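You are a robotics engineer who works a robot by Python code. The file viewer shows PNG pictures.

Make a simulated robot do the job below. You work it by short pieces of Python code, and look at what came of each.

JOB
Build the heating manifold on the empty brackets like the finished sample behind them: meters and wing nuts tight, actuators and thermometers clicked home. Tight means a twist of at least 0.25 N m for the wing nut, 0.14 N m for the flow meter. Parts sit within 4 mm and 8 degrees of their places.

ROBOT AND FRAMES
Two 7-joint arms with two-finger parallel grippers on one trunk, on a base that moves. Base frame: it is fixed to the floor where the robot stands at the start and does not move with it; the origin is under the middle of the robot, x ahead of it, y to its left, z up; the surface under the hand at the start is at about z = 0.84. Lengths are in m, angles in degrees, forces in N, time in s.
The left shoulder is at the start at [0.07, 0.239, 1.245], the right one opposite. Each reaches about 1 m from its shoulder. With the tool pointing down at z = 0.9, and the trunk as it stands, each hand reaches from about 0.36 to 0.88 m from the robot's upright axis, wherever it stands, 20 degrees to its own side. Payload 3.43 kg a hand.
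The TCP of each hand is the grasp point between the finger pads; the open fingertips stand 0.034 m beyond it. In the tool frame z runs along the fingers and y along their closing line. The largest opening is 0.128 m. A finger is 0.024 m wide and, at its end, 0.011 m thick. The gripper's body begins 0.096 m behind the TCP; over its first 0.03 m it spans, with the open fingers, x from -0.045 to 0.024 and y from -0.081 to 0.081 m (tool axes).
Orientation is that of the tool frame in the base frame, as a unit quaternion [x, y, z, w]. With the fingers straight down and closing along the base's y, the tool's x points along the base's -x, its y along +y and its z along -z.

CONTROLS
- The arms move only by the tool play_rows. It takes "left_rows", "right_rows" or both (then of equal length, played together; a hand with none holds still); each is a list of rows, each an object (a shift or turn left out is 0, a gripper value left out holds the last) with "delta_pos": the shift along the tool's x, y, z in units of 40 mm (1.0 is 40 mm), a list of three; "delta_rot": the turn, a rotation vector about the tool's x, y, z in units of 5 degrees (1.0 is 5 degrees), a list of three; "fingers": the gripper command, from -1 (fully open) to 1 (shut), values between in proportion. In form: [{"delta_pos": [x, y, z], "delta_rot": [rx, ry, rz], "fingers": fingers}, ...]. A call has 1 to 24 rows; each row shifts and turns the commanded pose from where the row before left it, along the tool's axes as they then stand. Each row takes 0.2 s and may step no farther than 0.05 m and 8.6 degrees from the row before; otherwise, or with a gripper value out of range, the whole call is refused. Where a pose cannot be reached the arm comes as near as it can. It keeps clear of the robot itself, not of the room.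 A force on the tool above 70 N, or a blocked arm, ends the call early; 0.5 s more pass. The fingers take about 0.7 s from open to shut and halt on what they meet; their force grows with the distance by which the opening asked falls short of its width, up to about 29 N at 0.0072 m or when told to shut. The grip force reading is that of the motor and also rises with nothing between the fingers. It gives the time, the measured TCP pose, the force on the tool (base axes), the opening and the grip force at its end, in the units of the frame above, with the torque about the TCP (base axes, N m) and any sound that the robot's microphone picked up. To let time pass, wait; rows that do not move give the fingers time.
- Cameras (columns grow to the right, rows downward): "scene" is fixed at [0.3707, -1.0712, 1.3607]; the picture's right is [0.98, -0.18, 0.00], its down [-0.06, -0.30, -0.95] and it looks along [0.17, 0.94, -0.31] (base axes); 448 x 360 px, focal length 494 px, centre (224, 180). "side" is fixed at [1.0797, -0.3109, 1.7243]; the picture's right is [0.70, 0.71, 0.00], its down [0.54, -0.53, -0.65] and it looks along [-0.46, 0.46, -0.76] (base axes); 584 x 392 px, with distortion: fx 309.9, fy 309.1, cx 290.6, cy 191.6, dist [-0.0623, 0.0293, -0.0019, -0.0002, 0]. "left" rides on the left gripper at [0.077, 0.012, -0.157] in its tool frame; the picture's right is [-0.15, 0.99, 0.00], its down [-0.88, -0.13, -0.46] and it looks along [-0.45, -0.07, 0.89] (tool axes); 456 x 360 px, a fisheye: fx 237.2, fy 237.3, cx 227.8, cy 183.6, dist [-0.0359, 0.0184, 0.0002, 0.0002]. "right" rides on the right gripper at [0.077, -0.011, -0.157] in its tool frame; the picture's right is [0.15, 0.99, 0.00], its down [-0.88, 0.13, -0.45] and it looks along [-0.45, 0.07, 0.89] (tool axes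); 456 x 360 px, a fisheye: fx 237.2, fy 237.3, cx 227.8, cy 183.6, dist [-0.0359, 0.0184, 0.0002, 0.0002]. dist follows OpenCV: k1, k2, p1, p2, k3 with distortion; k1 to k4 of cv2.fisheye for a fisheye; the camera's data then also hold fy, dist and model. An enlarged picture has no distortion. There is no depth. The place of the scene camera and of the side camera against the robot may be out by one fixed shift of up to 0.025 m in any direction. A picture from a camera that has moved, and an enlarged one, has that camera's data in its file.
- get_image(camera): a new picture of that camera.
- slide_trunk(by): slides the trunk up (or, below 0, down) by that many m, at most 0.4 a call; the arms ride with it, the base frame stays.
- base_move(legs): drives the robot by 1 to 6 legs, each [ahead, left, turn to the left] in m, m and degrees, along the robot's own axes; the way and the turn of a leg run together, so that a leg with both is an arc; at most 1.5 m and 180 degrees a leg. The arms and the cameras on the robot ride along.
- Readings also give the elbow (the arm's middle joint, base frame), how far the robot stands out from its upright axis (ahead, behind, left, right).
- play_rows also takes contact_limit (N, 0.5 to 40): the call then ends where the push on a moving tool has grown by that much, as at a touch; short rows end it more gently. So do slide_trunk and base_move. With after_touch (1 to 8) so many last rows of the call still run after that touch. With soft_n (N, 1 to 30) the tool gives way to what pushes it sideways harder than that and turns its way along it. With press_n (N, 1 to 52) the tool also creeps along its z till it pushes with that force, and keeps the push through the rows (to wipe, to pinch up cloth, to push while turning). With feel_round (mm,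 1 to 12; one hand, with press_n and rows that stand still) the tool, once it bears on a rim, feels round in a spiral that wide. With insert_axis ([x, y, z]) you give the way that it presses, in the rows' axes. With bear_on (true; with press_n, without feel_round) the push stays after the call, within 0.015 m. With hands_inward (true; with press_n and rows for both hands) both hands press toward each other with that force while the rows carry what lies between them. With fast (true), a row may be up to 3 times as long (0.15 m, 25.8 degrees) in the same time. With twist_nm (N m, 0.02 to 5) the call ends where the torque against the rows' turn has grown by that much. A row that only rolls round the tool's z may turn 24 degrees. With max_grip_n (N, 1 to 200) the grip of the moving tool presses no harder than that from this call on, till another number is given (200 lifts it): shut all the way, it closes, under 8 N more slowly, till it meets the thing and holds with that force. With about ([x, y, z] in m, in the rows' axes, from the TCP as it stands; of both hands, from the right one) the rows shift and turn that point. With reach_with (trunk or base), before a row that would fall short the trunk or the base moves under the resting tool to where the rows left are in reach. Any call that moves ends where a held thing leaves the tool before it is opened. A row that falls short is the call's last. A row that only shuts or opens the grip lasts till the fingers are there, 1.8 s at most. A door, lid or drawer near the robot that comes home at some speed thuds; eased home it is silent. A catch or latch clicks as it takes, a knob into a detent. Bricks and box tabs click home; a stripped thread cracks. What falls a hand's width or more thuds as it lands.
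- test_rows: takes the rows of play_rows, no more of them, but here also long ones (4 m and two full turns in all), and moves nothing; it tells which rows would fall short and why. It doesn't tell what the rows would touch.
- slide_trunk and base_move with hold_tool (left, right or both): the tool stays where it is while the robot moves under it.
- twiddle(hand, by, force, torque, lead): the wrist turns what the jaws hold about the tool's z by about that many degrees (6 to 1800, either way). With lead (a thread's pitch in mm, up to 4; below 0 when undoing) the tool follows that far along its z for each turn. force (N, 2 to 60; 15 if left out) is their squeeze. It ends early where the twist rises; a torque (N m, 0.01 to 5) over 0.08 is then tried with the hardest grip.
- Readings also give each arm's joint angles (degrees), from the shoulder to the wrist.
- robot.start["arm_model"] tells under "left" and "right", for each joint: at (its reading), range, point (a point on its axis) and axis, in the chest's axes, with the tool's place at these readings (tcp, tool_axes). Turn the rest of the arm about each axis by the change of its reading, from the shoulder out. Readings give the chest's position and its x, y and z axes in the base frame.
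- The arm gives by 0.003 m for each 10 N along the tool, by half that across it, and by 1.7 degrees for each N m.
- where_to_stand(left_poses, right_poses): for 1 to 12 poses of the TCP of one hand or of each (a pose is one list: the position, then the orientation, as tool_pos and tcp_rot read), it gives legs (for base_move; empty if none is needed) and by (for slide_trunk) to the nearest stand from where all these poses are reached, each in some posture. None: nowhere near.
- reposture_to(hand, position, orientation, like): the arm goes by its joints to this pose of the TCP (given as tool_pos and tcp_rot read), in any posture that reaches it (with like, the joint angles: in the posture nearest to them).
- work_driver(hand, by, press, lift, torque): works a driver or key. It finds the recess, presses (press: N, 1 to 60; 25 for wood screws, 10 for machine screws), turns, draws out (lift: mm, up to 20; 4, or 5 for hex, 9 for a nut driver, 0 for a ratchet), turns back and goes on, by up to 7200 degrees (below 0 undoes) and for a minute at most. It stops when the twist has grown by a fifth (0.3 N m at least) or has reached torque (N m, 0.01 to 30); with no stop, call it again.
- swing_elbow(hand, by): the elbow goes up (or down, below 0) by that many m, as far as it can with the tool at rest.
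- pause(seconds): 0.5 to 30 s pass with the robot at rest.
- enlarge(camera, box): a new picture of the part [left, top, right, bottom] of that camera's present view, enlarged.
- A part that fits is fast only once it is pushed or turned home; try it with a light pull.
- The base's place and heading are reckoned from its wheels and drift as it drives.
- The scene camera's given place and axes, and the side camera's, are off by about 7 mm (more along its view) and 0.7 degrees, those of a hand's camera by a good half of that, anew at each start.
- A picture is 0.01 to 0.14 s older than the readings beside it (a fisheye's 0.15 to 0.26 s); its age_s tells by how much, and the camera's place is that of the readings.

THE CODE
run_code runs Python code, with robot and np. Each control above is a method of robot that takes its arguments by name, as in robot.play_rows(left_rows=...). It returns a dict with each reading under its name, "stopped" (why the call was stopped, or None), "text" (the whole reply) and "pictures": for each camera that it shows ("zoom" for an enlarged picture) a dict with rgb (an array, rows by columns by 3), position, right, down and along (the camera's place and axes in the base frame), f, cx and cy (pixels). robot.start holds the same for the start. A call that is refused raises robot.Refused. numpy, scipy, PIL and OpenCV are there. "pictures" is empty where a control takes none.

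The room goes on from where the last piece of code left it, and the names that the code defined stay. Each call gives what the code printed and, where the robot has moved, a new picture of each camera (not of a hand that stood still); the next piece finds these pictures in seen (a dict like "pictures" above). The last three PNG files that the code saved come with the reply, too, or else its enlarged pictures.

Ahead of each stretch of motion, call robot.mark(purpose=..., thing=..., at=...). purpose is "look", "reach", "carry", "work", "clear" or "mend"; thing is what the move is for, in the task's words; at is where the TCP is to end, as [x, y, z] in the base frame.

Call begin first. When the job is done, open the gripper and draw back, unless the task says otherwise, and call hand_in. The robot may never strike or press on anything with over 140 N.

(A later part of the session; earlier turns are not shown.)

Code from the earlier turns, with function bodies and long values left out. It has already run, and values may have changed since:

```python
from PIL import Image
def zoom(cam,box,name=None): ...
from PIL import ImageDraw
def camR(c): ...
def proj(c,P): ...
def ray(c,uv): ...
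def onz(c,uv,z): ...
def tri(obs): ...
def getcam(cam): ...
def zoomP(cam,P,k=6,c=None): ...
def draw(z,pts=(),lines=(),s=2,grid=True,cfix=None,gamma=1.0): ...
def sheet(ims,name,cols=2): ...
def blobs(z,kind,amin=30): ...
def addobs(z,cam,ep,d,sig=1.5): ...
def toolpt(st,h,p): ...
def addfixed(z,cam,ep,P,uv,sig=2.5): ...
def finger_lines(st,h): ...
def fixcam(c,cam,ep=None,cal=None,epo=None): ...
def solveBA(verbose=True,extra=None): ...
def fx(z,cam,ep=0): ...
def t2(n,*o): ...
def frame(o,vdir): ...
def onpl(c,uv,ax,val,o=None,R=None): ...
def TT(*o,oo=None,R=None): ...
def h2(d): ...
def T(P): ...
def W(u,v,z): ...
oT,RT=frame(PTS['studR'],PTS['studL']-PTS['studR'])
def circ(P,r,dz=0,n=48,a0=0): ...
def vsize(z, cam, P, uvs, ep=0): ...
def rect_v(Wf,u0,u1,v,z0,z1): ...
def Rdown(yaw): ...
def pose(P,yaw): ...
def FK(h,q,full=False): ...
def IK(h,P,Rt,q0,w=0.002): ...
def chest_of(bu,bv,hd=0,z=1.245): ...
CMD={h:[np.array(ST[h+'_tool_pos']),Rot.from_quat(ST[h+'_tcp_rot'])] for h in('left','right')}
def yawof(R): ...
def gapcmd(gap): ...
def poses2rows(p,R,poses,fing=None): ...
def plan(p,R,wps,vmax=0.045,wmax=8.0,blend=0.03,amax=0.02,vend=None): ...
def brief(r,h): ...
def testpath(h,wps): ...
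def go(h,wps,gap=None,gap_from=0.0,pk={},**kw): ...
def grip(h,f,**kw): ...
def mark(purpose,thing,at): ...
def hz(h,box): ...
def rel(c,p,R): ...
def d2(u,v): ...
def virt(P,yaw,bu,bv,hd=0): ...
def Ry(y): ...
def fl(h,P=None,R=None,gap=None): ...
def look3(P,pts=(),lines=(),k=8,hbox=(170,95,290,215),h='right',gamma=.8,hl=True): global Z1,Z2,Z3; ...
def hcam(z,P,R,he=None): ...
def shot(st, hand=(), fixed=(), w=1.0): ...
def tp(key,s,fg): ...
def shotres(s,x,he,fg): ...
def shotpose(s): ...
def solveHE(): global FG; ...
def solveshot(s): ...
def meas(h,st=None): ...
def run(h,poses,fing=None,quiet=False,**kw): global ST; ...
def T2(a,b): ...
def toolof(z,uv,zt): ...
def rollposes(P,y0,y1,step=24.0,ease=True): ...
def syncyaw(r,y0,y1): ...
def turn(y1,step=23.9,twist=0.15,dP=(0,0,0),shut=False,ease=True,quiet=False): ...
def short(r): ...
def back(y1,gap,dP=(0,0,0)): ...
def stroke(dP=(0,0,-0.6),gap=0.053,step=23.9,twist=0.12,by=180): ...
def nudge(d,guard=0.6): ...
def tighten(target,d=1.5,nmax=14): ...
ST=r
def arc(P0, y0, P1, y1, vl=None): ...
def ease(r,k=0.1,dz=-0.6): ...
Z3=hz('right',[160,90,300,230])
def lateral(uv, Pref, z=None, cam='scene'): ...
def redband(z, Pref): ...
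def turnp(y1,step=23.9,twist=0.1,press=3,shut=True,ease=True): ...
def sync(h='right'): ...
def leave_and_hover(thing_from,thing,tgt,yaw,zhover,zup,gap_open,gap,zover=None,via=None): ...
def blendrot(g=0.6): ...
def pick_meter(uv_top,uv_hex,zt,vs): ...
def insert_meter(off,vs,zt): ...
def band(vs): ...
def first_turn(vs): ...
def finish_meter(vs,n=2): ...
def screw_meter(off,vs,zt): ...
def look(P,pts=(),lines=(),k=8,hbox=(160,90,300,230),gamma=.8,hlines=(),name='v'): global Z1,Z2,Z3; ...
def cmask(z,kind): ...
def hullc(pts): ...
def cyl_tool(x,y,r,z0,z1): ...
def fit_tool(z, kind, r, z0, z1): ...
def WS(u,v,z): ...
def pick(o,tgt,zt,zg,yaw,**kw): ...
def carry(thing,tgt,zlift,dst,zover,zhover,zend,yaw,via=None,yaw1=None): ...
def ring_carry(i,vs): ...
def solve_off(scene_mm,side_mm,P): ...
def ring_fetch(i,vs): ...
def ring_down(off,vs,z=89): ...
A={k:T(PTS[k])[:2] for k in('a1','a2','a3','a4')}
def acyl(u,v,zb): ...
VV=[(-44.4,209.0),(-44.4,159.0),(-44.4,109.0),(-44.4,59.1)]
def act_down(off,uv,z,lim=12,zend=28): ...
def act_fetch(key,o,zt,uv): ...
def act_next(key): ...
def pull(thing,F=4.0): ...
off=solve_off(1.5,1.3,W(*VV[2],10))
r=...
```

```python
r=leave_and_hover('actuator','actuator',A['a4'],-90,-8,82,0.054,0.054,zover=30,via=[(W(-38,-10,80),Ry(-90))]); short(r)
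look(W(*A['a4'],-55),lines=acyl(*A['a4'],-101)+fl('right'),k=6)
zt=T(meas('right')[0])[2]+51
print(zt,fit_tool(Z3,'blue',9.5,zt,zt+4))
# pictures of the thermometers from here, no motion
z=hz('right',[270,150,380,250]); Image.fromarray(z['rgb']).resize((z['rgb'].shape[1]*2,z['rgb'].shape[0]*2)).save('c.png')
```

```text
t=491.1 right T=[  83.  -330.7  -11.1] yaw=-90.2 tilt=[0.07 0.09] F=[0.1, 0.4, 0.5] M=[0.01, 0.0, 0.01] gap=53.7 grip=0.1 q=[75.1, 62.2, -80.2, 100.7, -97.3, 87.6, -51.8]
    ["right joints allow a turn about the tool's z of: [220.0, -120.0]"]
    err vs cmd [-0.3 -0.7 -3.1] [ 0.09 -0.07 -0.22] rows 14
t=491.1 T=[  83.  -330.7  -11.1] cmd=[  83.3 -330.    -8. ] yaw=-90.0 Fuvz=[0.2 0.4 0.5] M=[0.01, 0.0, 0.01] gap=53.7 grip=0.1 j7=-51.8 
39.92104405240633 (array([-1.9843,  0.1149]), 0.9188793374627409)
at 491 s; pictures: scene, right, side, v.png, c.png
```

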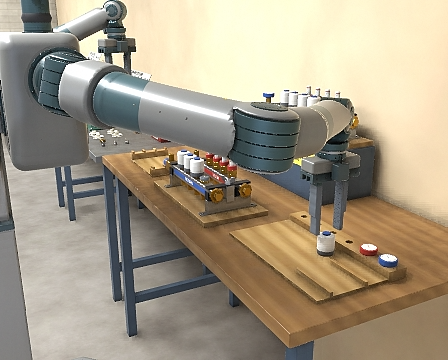

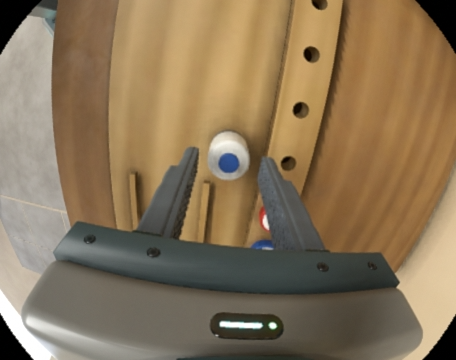

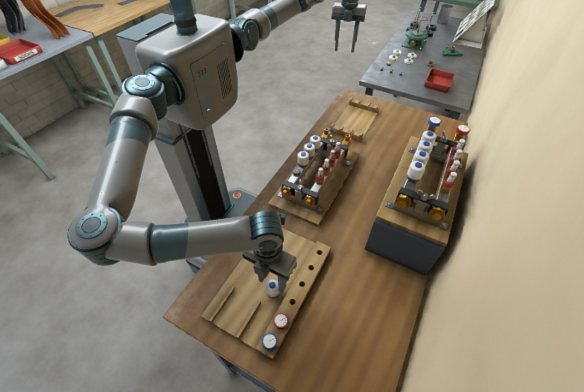

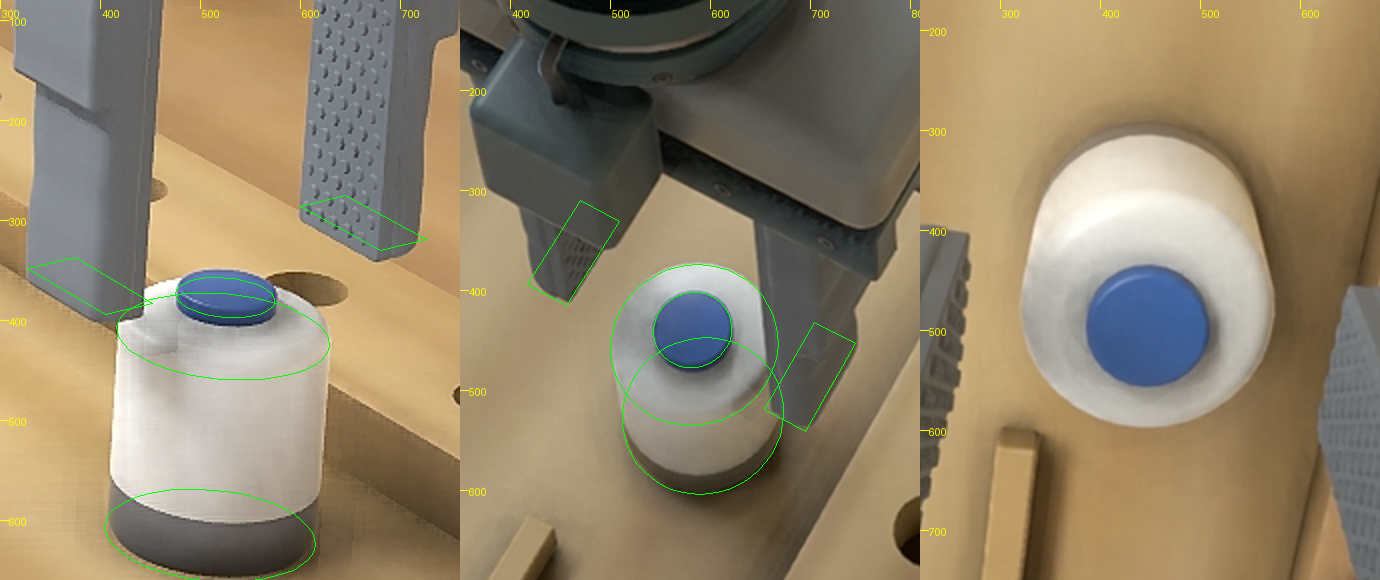

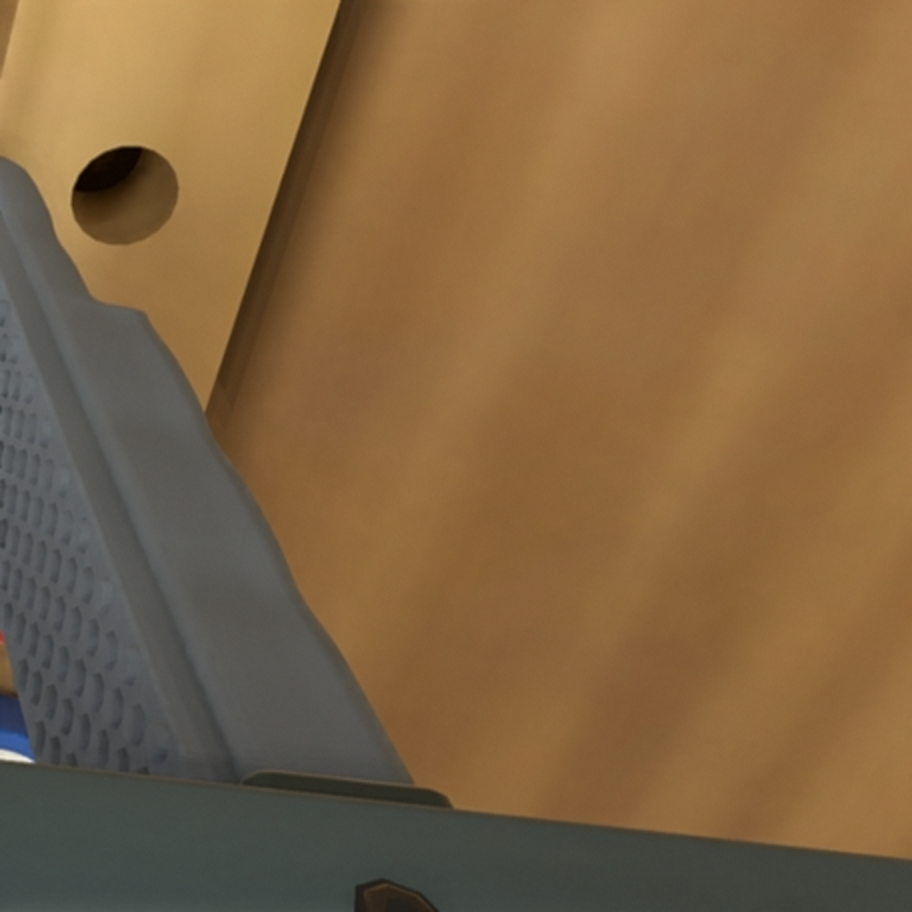

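```python
act_fetch('a4',(-1.2,0.1),-10.7,VV[3])
```

```text
t=493.0 T=[  83.1 -332.   -54.8] cmd=[  83.3 -330.   -55. ] yaw=-90.0 Fuvz=[-1.  -0.1 -0.3] M=[0.0, -0.02, 0.02] gap=38.7 grip=29.1 j7=-52.9 
t=496.4 right T=[-46.2  58.2  55.8] yaw=-89.6 tilt=[-0.18  0.14] F=[0.8, -0.1, -0.7] M=[0.05, 0.0, 0.02] gap=38.7 grip=29.8 q=[83.0, 21.9, -82.7, 123.1, -93.1, 97.2, 10.1]
    ["right joints allow a turn about the tool's z of: [160.0, -180.0]"]
    err vs cmd [-1.8 -0.9  1.8] [0.14 0.18 0.35] rows 14
t=496.4 T=[-46.2  58.2  55.8] cmd=[-44.4  59.1  54. ] yaw=-90.0 Fuvz=[ 0.7 -0.3 -0.7] M=[0.05, 0.0, 0.02] gap=38.7 grip=29.8 j7=10.1
at 496 s; pictures: scene, right, side, v.png
```

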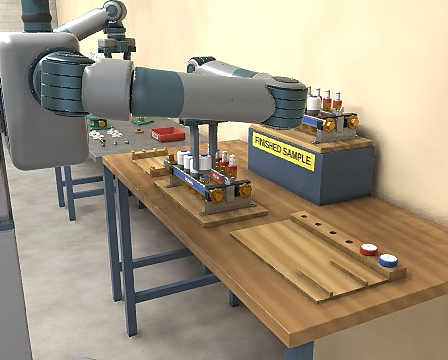

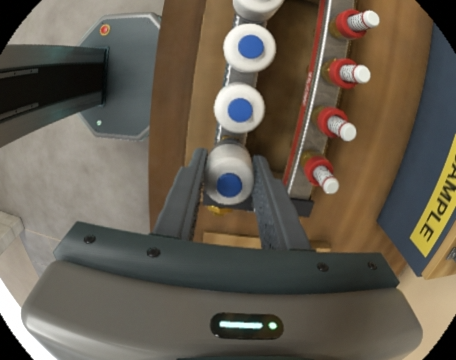

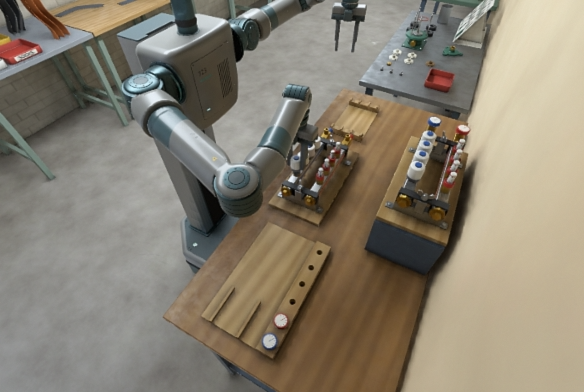

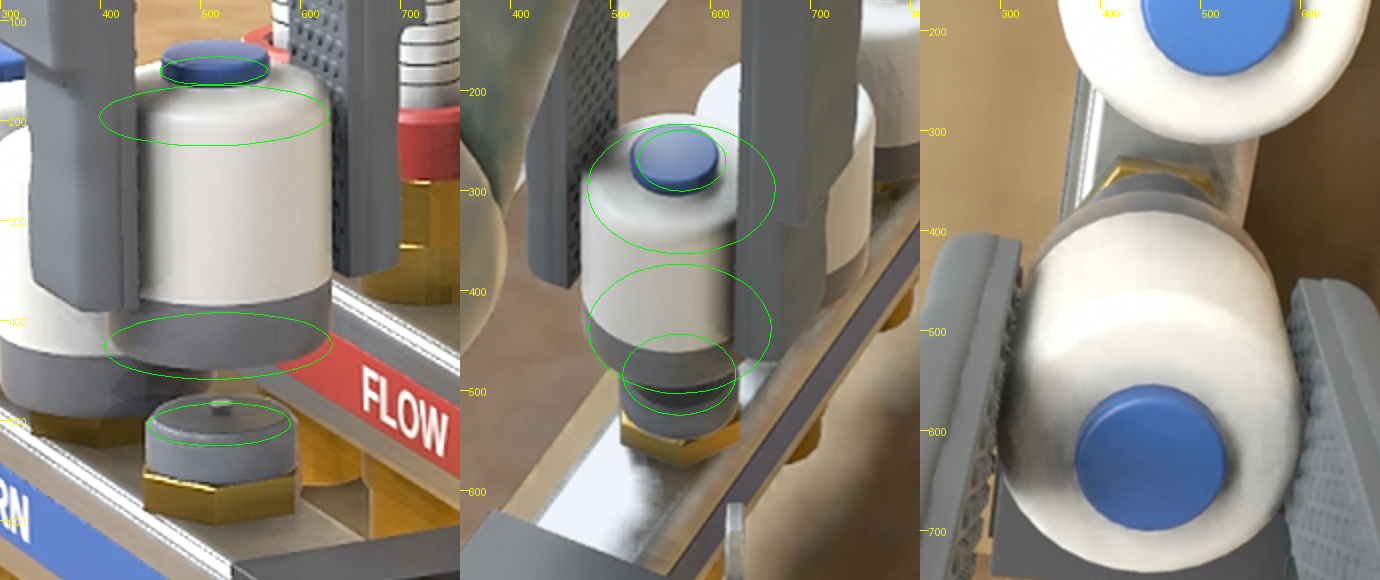

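```python
off=solve_off(-0.2,-1.4,W(*VV[3],10)); print(off)
r=act_down(off,VV[3],56)
if 'snap' in r['text']:
    r=pull('actuator',4); look(W(*VV[3],10),lines=acyl(*VV[3],-13.5),k=8)
ims=[]
for cam,P,k in (('scene',W(149.5,-430,-75),6),('side',W(149.5,-430,-75),7),('side',WS(0,318.7,10),7),('side',W(0,318.7,0),7)):
    z=zoomP(cam,P,k=k); ims.append(Image.fromarray(z['rgb']))
sheet(ims,'a',cols=2)
```

```text
[-0.8505 -1.3922]
t=499.4 T=[-44.2  58.8  31.6] cmd=[-44.4  59.1  31.6] yaw=-90.0 Fuvz=[-0.7 -0.8 -1.4] M=[0.02, -0.05, -0.06] gap=38.7 grip=28.9 j7=9.6 ['heard: snap', "stopped in row 10 (right hand): the force on the tool changed by as much as was asked; the commanded pose now lies on the row's line, as far along as the tool got"]
t=500.2 T=[-44.2  58.7  31.6] cmd=[-44.4  59.1  33.1] yaw=-90.0 Fuvz=[ 1.4  1.1 -3.4] M=[0.03, -0.05, 0.0] gap=38.7 grip=29.2 j7=9.7
at 500 s; pictures: scene, right, side, v.png, a.png
```

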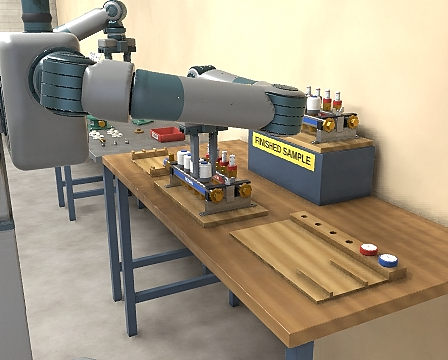

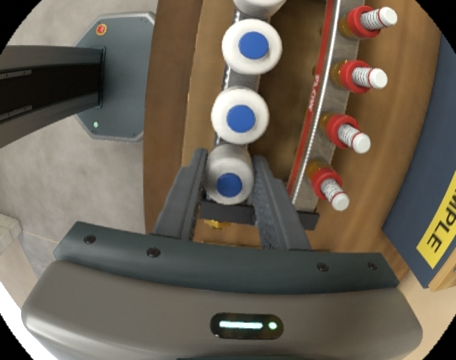

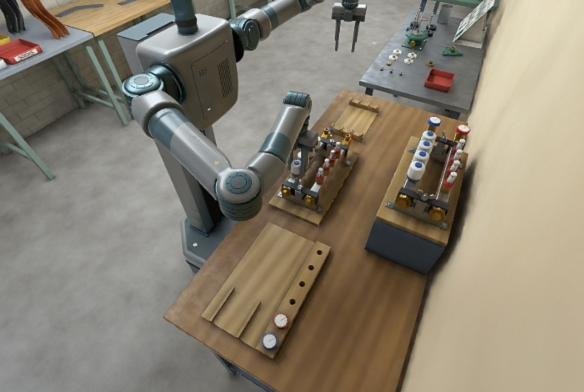

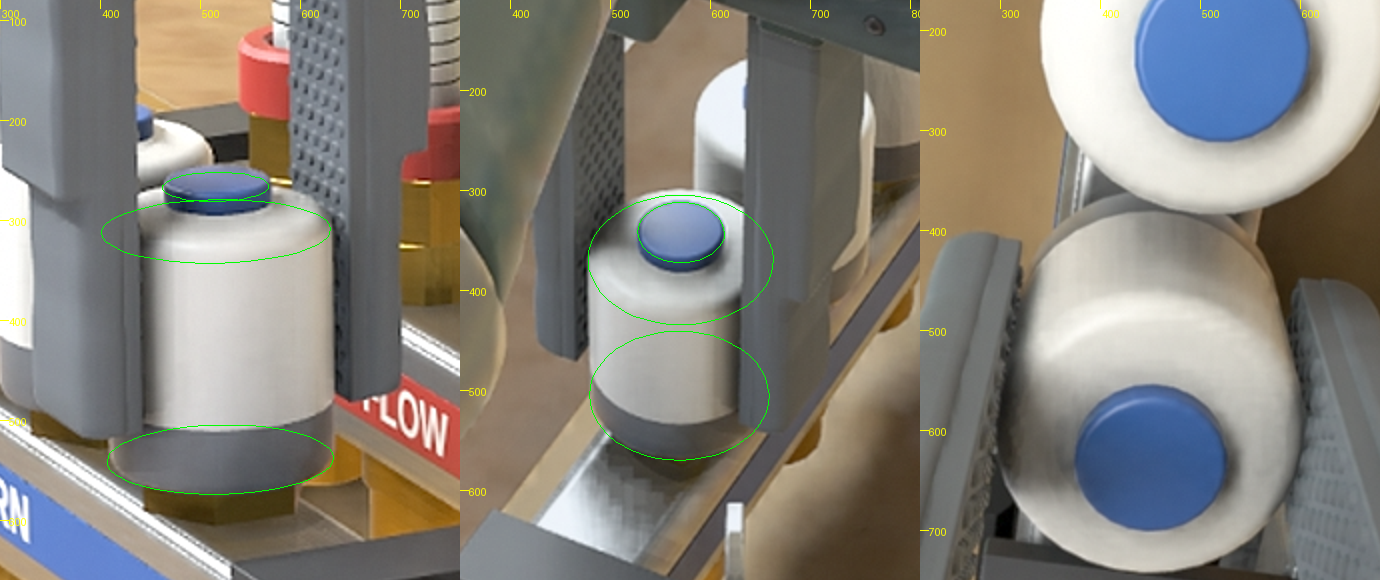

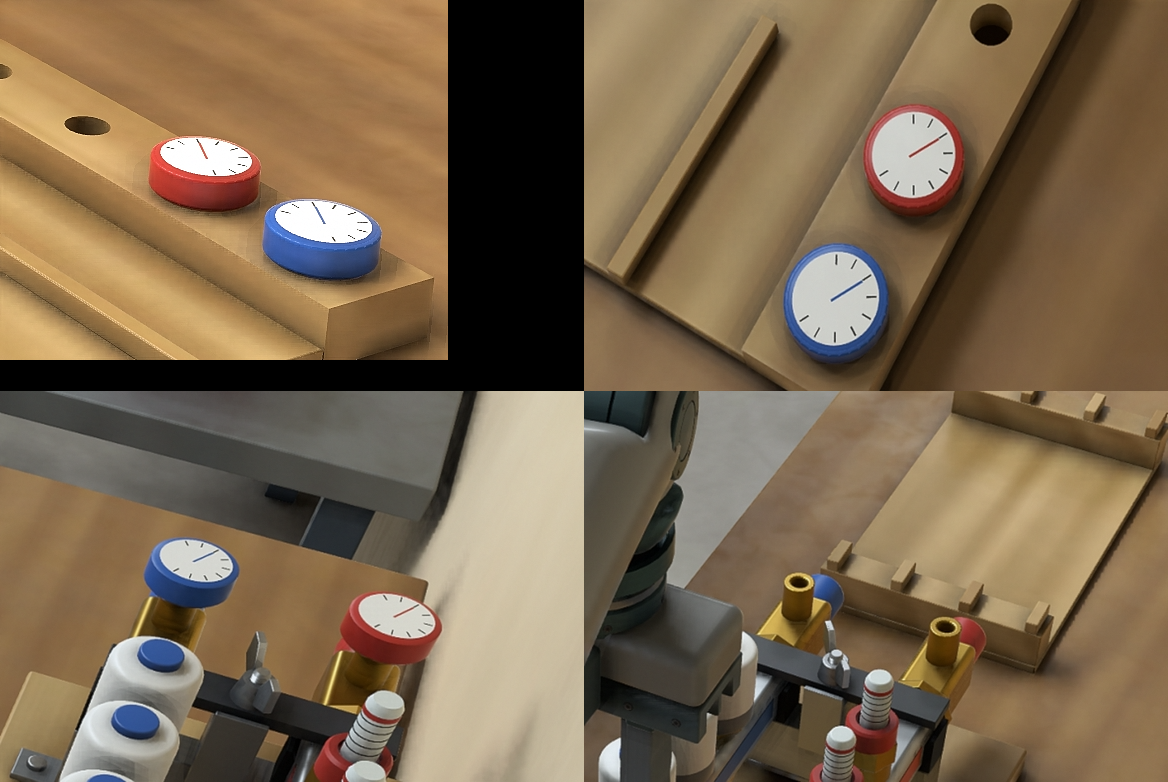

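```python
def onplane(z,cam,uv,zb):
    c=fx(z,cam); d=ray(c,uv); return c['position']+d*(zb-c['position'][2])/d[2]
zt_=zoomP('side',W(149.5,-430,-75),k=7); zs_=zoomP('side',WS(0,318.7,10),k=7)
def ndir(z,a,b,zb):
    A_=onplane(z,'side',a,zb); B_=onplane(z,'side',b,zb); d=RT@(B_-A_); return T(A_).round(1),np.degrees(np.arctan2(d[1],d[0])).round(1),(np.linalg.norm(d)*1000).round(1)
print('tray red',ndir(zt_,(326,156),(363,133),W(0,0,-70.3)[2]))
print('tray blue',ndir(zt_,(248,300),(287,275),W(0,0,-70.3)[2]))
print('sample blue',ndir(zs_,(193,171),(219,158),WS(0,0,14.2)[2]))
print('sample red',ndir(zs_,(393,227),(418,213),WS(0,0,14.2)[2]))
d=RT@(WS(100,0,0)-WS(0,0,0)); print('sample u dir',np.degrees(np.arctan2(d[1],d[0])))
```

```text
tray red (array([ 149.1, -400.5,  -70.3]), np.float64(59.7), np.float64(17.0))
tray blue (array([ 149.2, -460.2,  -70.3]), np.float64(59.8), np.float64(16.9))
sample blue (array([323.1, 317.7, 173.5]), np.float64(61.6), np.float64(18.5))
sample red (array([412.8, 317.1, 173.5]), np.float64(62.2), np.float64(18.5))
sample u dir -0.1452134479325334
at 500 s; pictures: 810_zoom.png, 812_zoom.png
```

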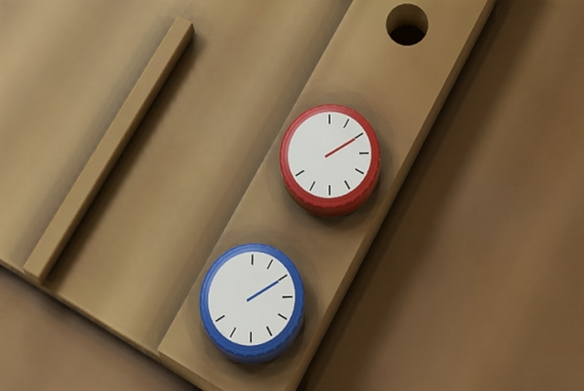

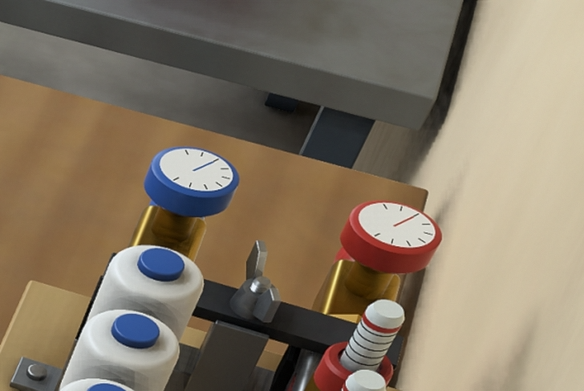

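```python
TH={'red':(149.4,-399.5),'blue':(149.5,-459.3)}; PK={'red':(45.3,318.7),'blue':(-44.6,318.8)}
R9=Ry(-90)
t=testpath('right',[(W(-44,59,85),R9),(W(*TH['red'],-48),R9),(W(*PK['red'],130),R9),(W(*PK['red'],35),R9)]); print(t)
t2=testpath('right',[(W(-44,59,85),R9),(W(*TH['blue'],-48),R9),(W(*PK['blue'],130),R9),(W(*PK['blue'],35),R9)]); print(t2)
```

```text
every row is in reach
every row is in reach
at 500 s; pictures: scene, side
```

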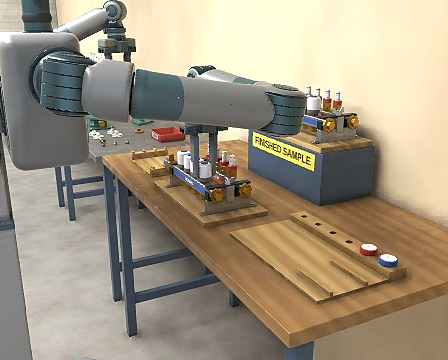

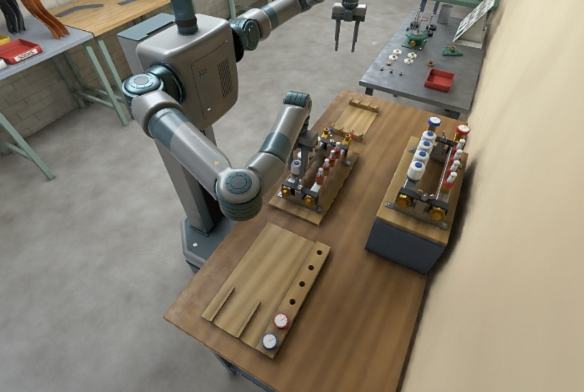

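```python
def dcyl(u,v,zt,r=19): return [circ(W(u,v,zt),r),circ(W(u,v,zt-12.5),r)]
r=leave_and_hover('actuator','red thermometer',TH['red'],-90,-26,82,0.056,0.056,zover=15,via=[(W(-30,-10,80),Ry(-90))]); short(r)
look(W(*TH['red'],-68),lines=dcyl(*TH['red'],-70.3)+fl('right'),k=6)
zt=T(meas('right')[0])[2]+70.3
print(zt,fit_tool(Z3,'red',19,zt,zt+12.5))
```

```text
t=504.9 right T=[ 149.5 -399.3  -24.5] yaw=-90.1 tilt=[-0.12  0.23] F=[0.1, -0.6, -0.4] M=[0.01, -0.02, -0.01] gap=55.7 grip=0.0 q=[75.6, 57.6, -80.2, 79.6, -97.0, 86.1, -68.3]
    ["right joints allow a turn about the tool's z of: [240.0, -100.0]"]
    err vs cmd [0.1 0.2 1.5] [ 0.23  0.12 -0.06] rows 15
t=504.9 T=[ 149.5 -399.3  -24.5] cmd=[ 149.4 -399.5  -26. ] yaw=-90.0 Fuvz=[-0.1 -0.6 -0.4] M=[0.01, -0.02, -0.01] gap=55.7 grip=0.0 j7=-68.3 
45.82104405240625 (array([-1.0678, -0.3188]), 1.062325595231328)
at 505 s; pictures: scene, right, side, v.png
```

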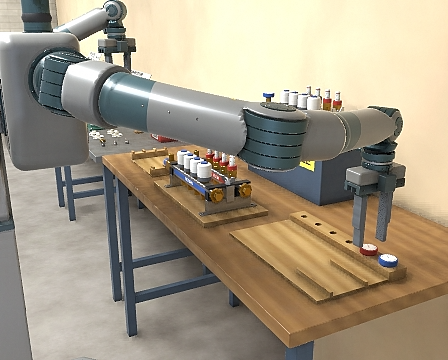

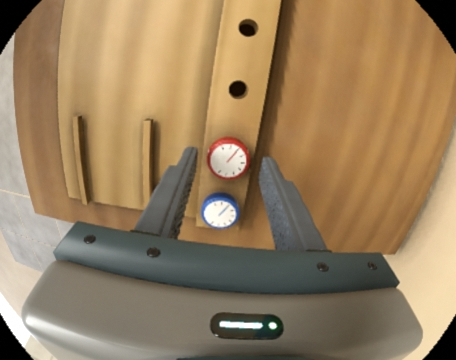

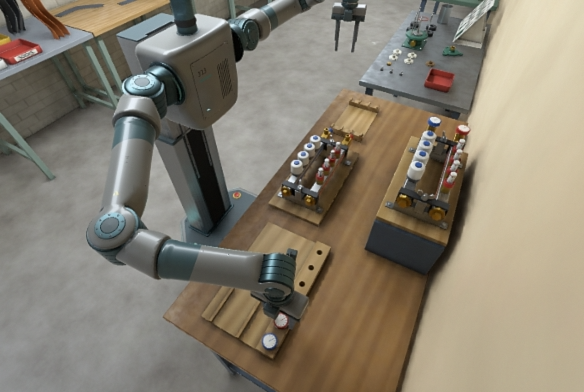

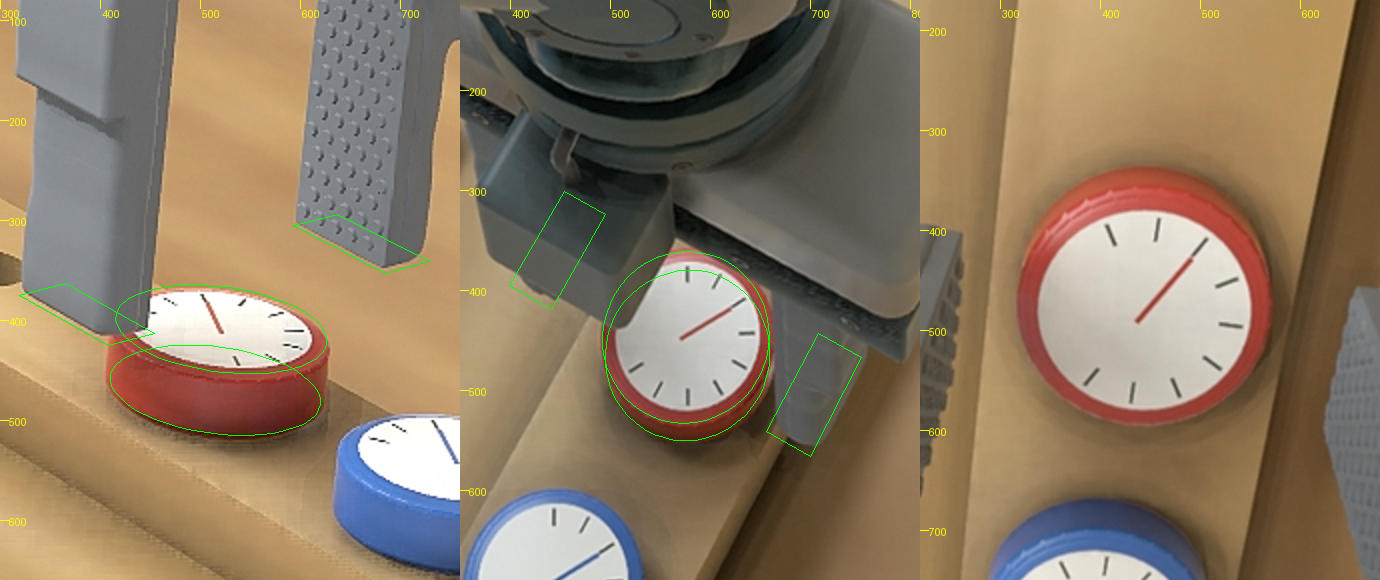

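```python
r=pick((-0.5,-0.3),TH['red'],-25,-47.7,-90)
look(W(*TH['red'],-68),lines=dcyl(*TH['red'],-70.3,20)+fl('right'),k=6)
```

```text
t=507.2 T=[ 150.2 -400.   -48.7] cmd=[ 149.4 -399.5  -47.7] yaw=-90.0 Fuvz=[-0.6  1.3  0.4] M=[0.0, 0.02, 0.02] gap=38.3 grip=29.3 j7=-68.4
at 507 s; pictures: scene, right, side, v.png
```

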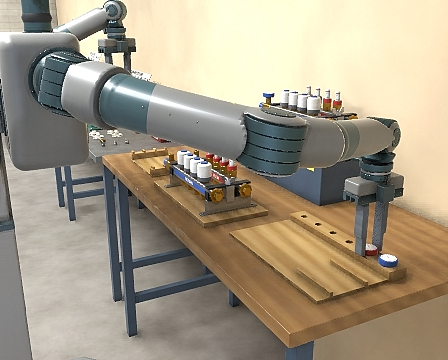

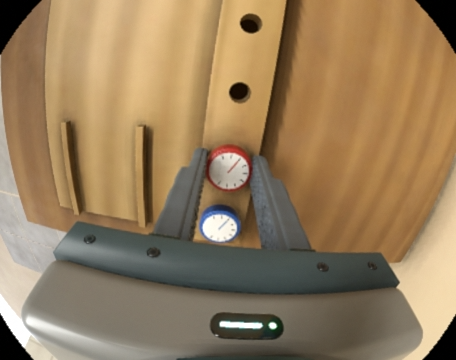

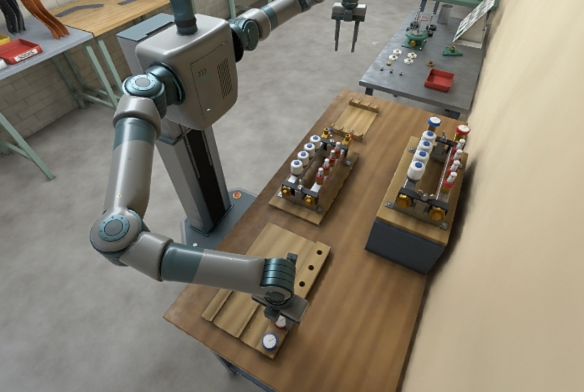

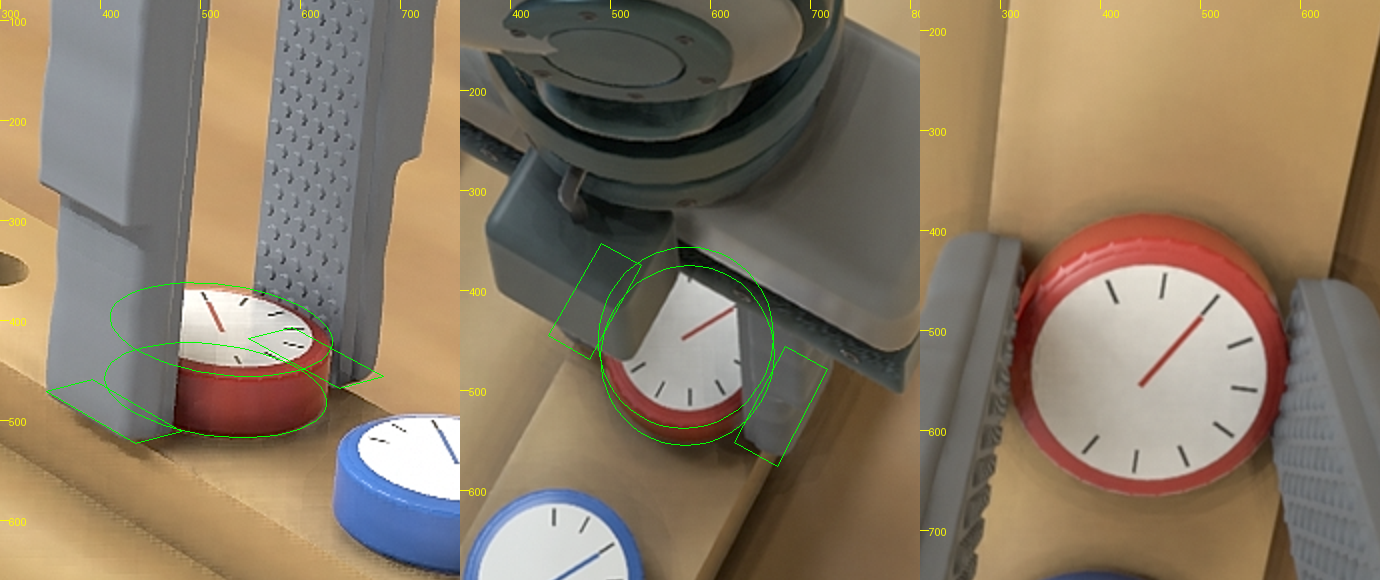

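```python
r=carry('red thermometer',TH['red'],20,PK['red'],122,70,37,-90,via=[(W(60,-20,126),Ry(-90))]); short(r)
def pk_lines(uv): return [circ(W(*uv,0.6),4.5),circ(W(*uv,0.6),8)]
look(W(*PK['red'],20),lines=dcyl(*PK['red'],47.5,20)+pk_lines(PK['red']),k=8)
```

```text
t=512.7 right T=[ 48.1 318.8  66. ] yaw=-90.2 tilt=[ 0.18 -0.14] F=[-0.1, 0.5, -0.1] M=[-0.01, 0.01, 0.02] gap=38.3 grip=29.1 q=[89.8, -13.8, -87.7, 71.3, -91.3, 92.1, -4.9]
    ["right joints allow a turn about the tool's z of: [180.0, -160.0]"]
    err vs cmd [ 2.8  0.1 -4. ] [-0.14 -0.18 -0.22] rows 22
t=512.7 T=[ 48.1 318.8  66. ] cmd=[ 45.3 318.7  70. ] yaw=-90.0 Fuvz=[ 0.   0.5 -0.1] M=[-0.01, 0.01, 0.02] gap=38.3 grip=29.1 j7=-4.9
at 513 s; pictures: scene, right, side, v.png
```

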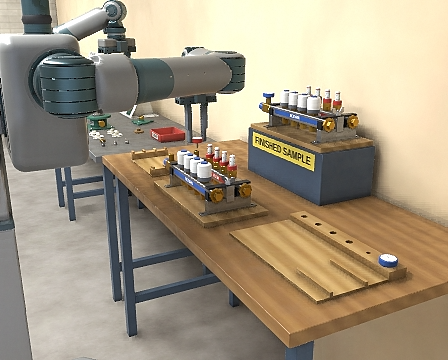

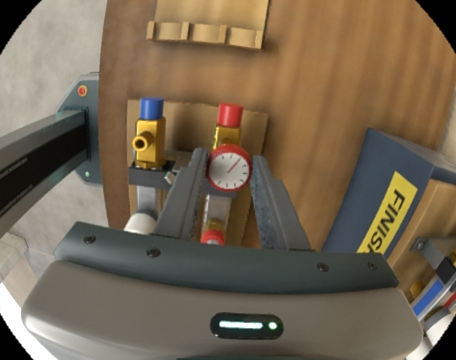

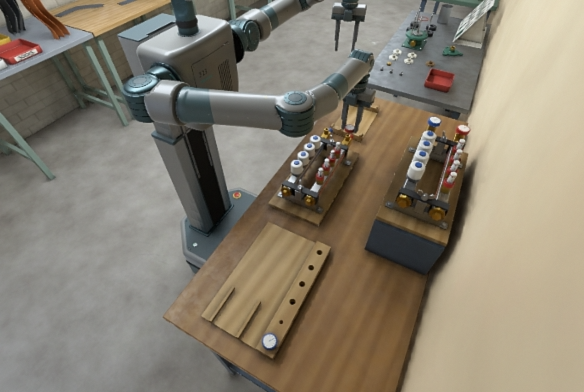

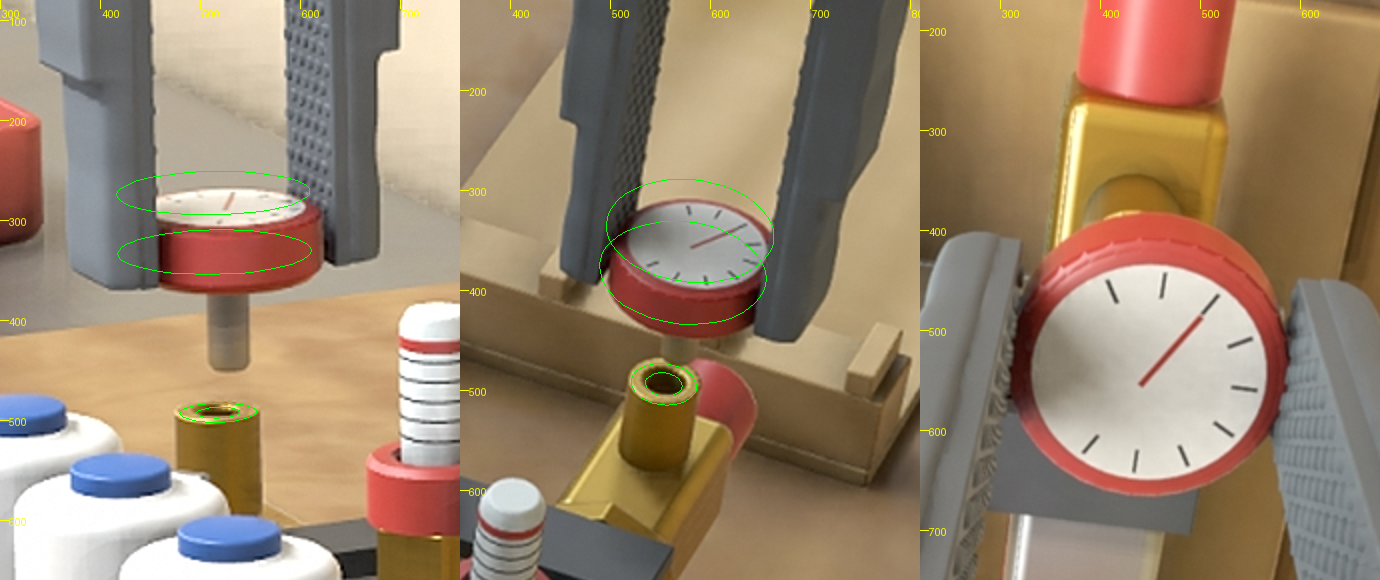

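```python
def big(P,lines=(),k=14,name='w'):
    global Z1,Z2
    Z1=zoomP('scene',P,k=k); Z2=zoomP('side',P,k=k); ims=[]
    for z,cam,box in((Z1,'scene',(200,60,850,700)),(Z2,'side',(260,80,910,720))):
        im=draw(z,(),lines,grid=False,cfix=lambda q:fx(q,cam),gamma=.8); d=ImageDraw.Draw(im)
        for x in range(0,1200,50): d.line([(x,box[1]),(x,box[1]+8)],fill=(255,255,0)); d.text((x+2,box[1]+8),str(x),fill=(255,255,0))
        for y in range(0,1000,50): d.line([(box[0],y),(box[0]+8,y)],fill=(255,255,0)); d.text((box[0]+9,y-4),str(y),fill=(255,255,0))
        ims.append(im.crop(box))
    sheet(ims,name,cols=2)
print(T2((529.5,446),(569,458)), T2((517.5,491),(553,492)), T2((527,289),(586,352)))
big(W(*PK['red'],12))
```

```text
(array([ 47.7, 319.6,  10.9]), [1.0, 1.0]) (array([ 45.1, 318.7,   1.1]), [0.1, 0.1]) (array([ 47.7, 318.3,  44.4]), [0.6, 0.6])
at 513 s; pictures: w.png
```

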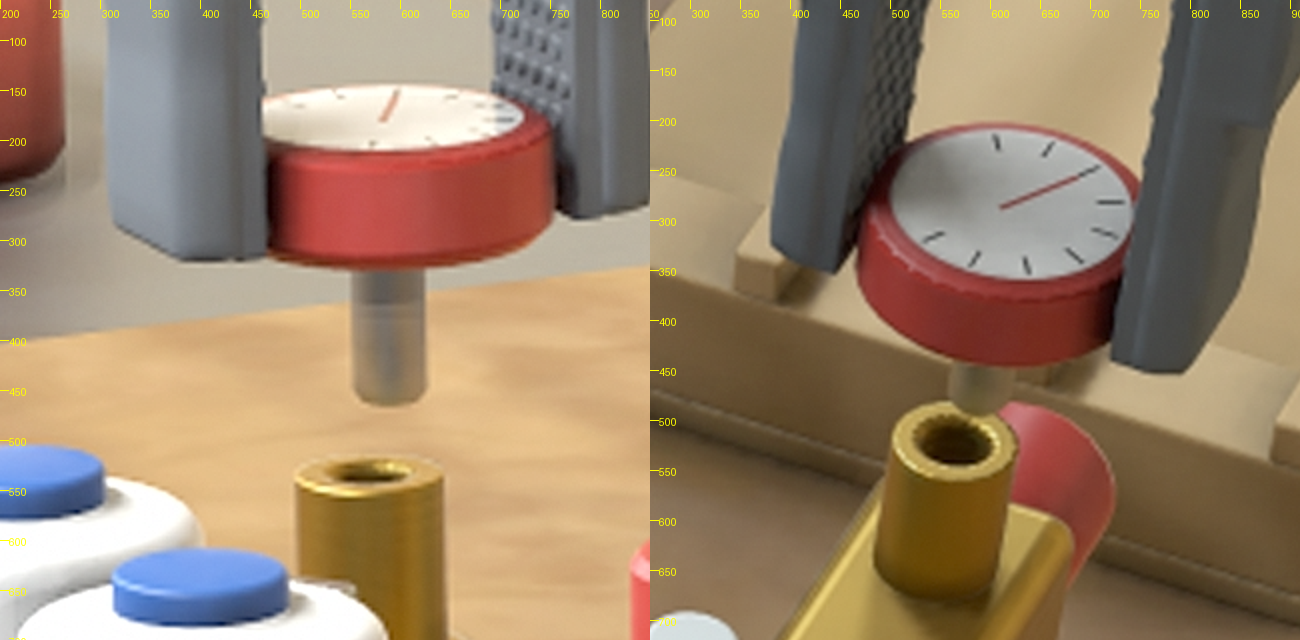

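```python
tip,e1=T2((590,457),(588,473)); pk,e2=T2((570,533),(563,521)); print(tip,e1,pk,e2)
off=tip[:2]-pk[:2]; print(off)
assert abs(off[0]-2.6)<0.8 and abs(off[1])<1.6
def th_down(thing,off,uv,z,zend=31,lim=12):
    CMD['right'][0]=W(uv[0]+off[0],uv[1]+off[1],z)
    mark('work',thing,W(*uv,37))
    r=go('right',[(W(*uv,z-2),Ry(-90),0.002),(W(*uv,53),Ry(-90),0.0025),(W(*uv,zend),Ry(-90),0.0035)],pk=dict(vmax=0.004,blend=0.0005,amax=0.01),contact_limit=lim,quiet=True); short(r)
    look(W(*uv,10),lines=dcyl(*uv,14.2,20),k=8)
    return r
r=th_down('red thermometer',off,PK['red'],66.7)
```

```text
[ 47.8 318.9  10.3] [0.5, 0.5] [ 45.3 319.    1. ] [0.2, 0.2]
[ 2.5 -0.1]
t=516.1 T=[ 45.2 319.8  36.1] cmd=[ 45.3 318.7  36.1] yaw=-90.0 Fuvz=[0.8 2.6 0.5] M=[0.06, -0.02, -0.05] gap=38.3 grip=29.0 j7=-4.3 ['heard: snap', "stopped in row 13 (right hand): the force on the tool changed by as much as was asked; the commanded pose now lies on the row's line, as far along as the tool got"]
at 516 s; pictures: scene, right, side, v.png
```

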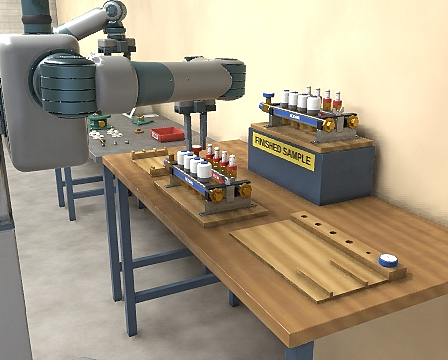

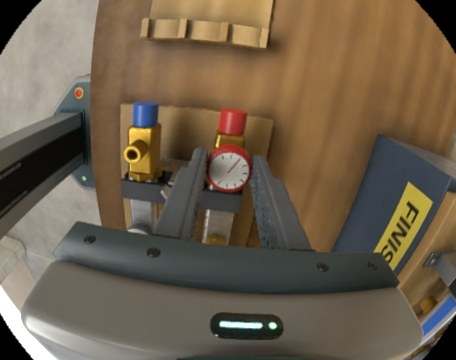

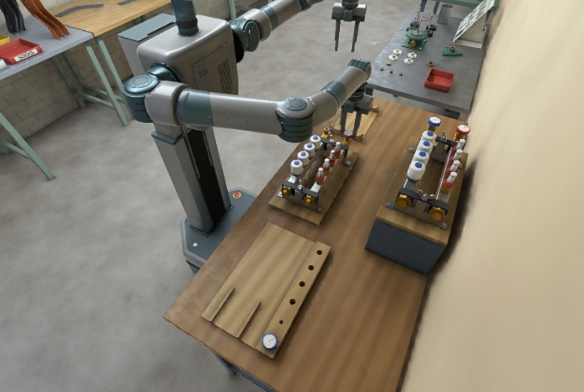

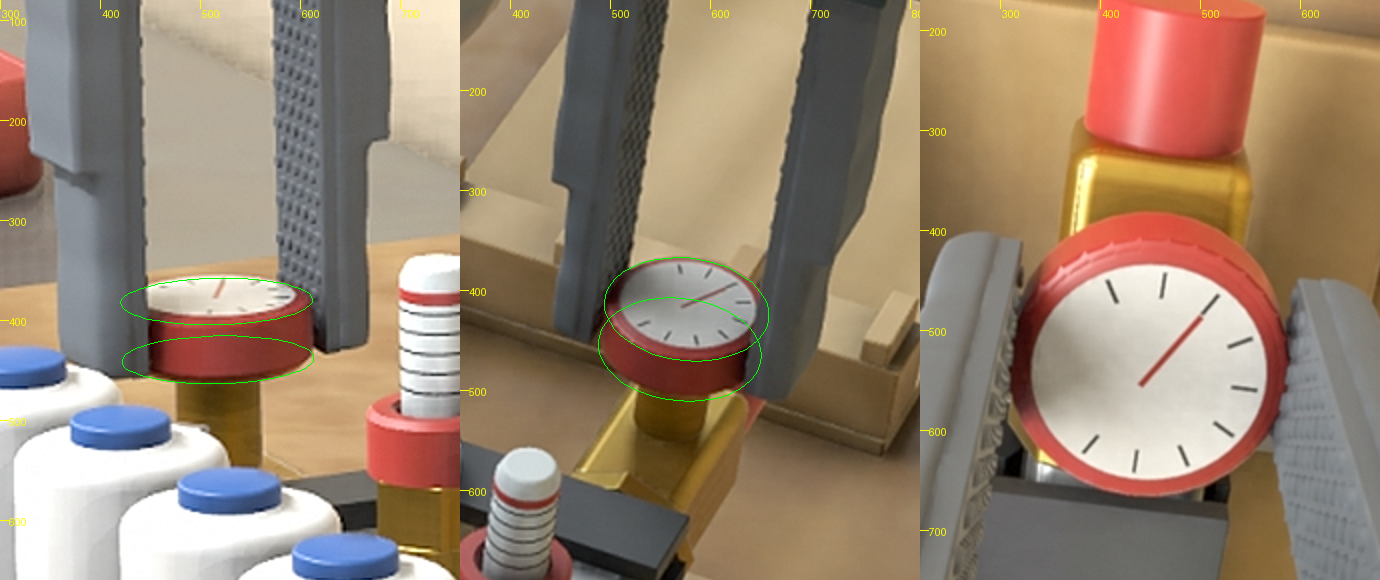

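```python
z0=T(meas('right')[0])[2]
r=pull('red thermometer',4)
z1=T(meas('right')[0])[2]
assert r['right_ft_force'][2]<-2 and z1-z0<1.0, (z0,z1)
wps=[(W(45.3,318.7,102),R9,0.04),(W(70,10,102),R9),(W(*TH['blue'],15),R9),(W(*TH['blue'],-26),R9,0.035)]
print(len(plan(*CMD['right'],wps,blend=0.025,amax=0.02,wmax=8.4,vmax=0.048)))
```

```text
t=517.0 T=[ 45.4 320.   36.1] cmd=[ 45.3 318.7  38.5] yaw=-90.0 Fuvz=[ 2.2  4.6 -3.5] M=[0.18, 0.01, 0.0] gap=38.3 grip=29.1 j7=-4.4 
22
at 517 s; pictures: scene, side
```

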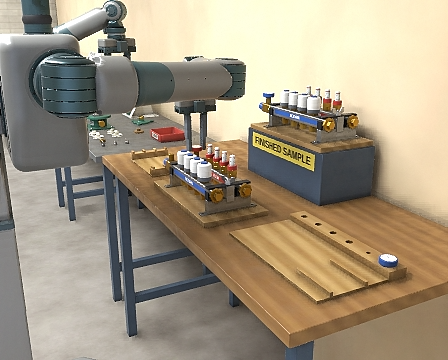

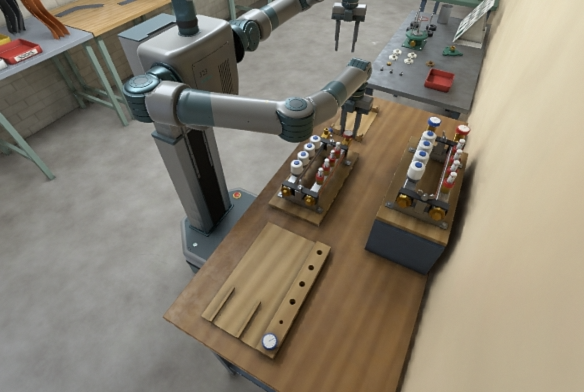

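```python
r=leave_and_hover('red thermometer','blue thermometer',TH['blue'],-90,-25,104,0.056,0.056,zover=15,via=[(W(70,10,102),R9)]); short(r)
look(W(*TH['blue'],-68),lines=dcyl(*TH['blue'],-70.3,20)+fl('right'),k=6)
zt=T(meas('right')[0])[2]+70.3
print(zt,fit_tool(Z3,'blue',19.6,zt,zt+12.5))
```

```text
t=524.2 right T=[ 148.2 -460.7  -14.4] yaw=-90.1 tilt=[ 0.21 -0.3 ] F=[-0.8, -0.5, 0.1] M=[-0.01, 0.01, 0.0] gap=55.5 grip=0.0 q=[79.2, 60.2, -84.2, 73.7, -94.6, 84.9, -76.5]
    ["right joints allow a turn about the tool's z of: [250.0, -90.0]"]
    err vs cmd [-1.3 -1.4 10.6] [-0.3  -0.21 -0.06] rows 22
t=524.2 T=[ 148.2 -460.7  -14.4] cmd=[ 149.5 -459.3  -25. ] yaw=-90.0 Fuvz=[-0.9 -0.2  0.1] M=[-0.01, 0.01, 0.0] gap=55.5 grip=0.0 j7=-76.5 
55.921044052406245 (array([1.4373, 1.8003]), 0.9510133966304095)
at 524 s; pictures: scene, right, side, v.png
```

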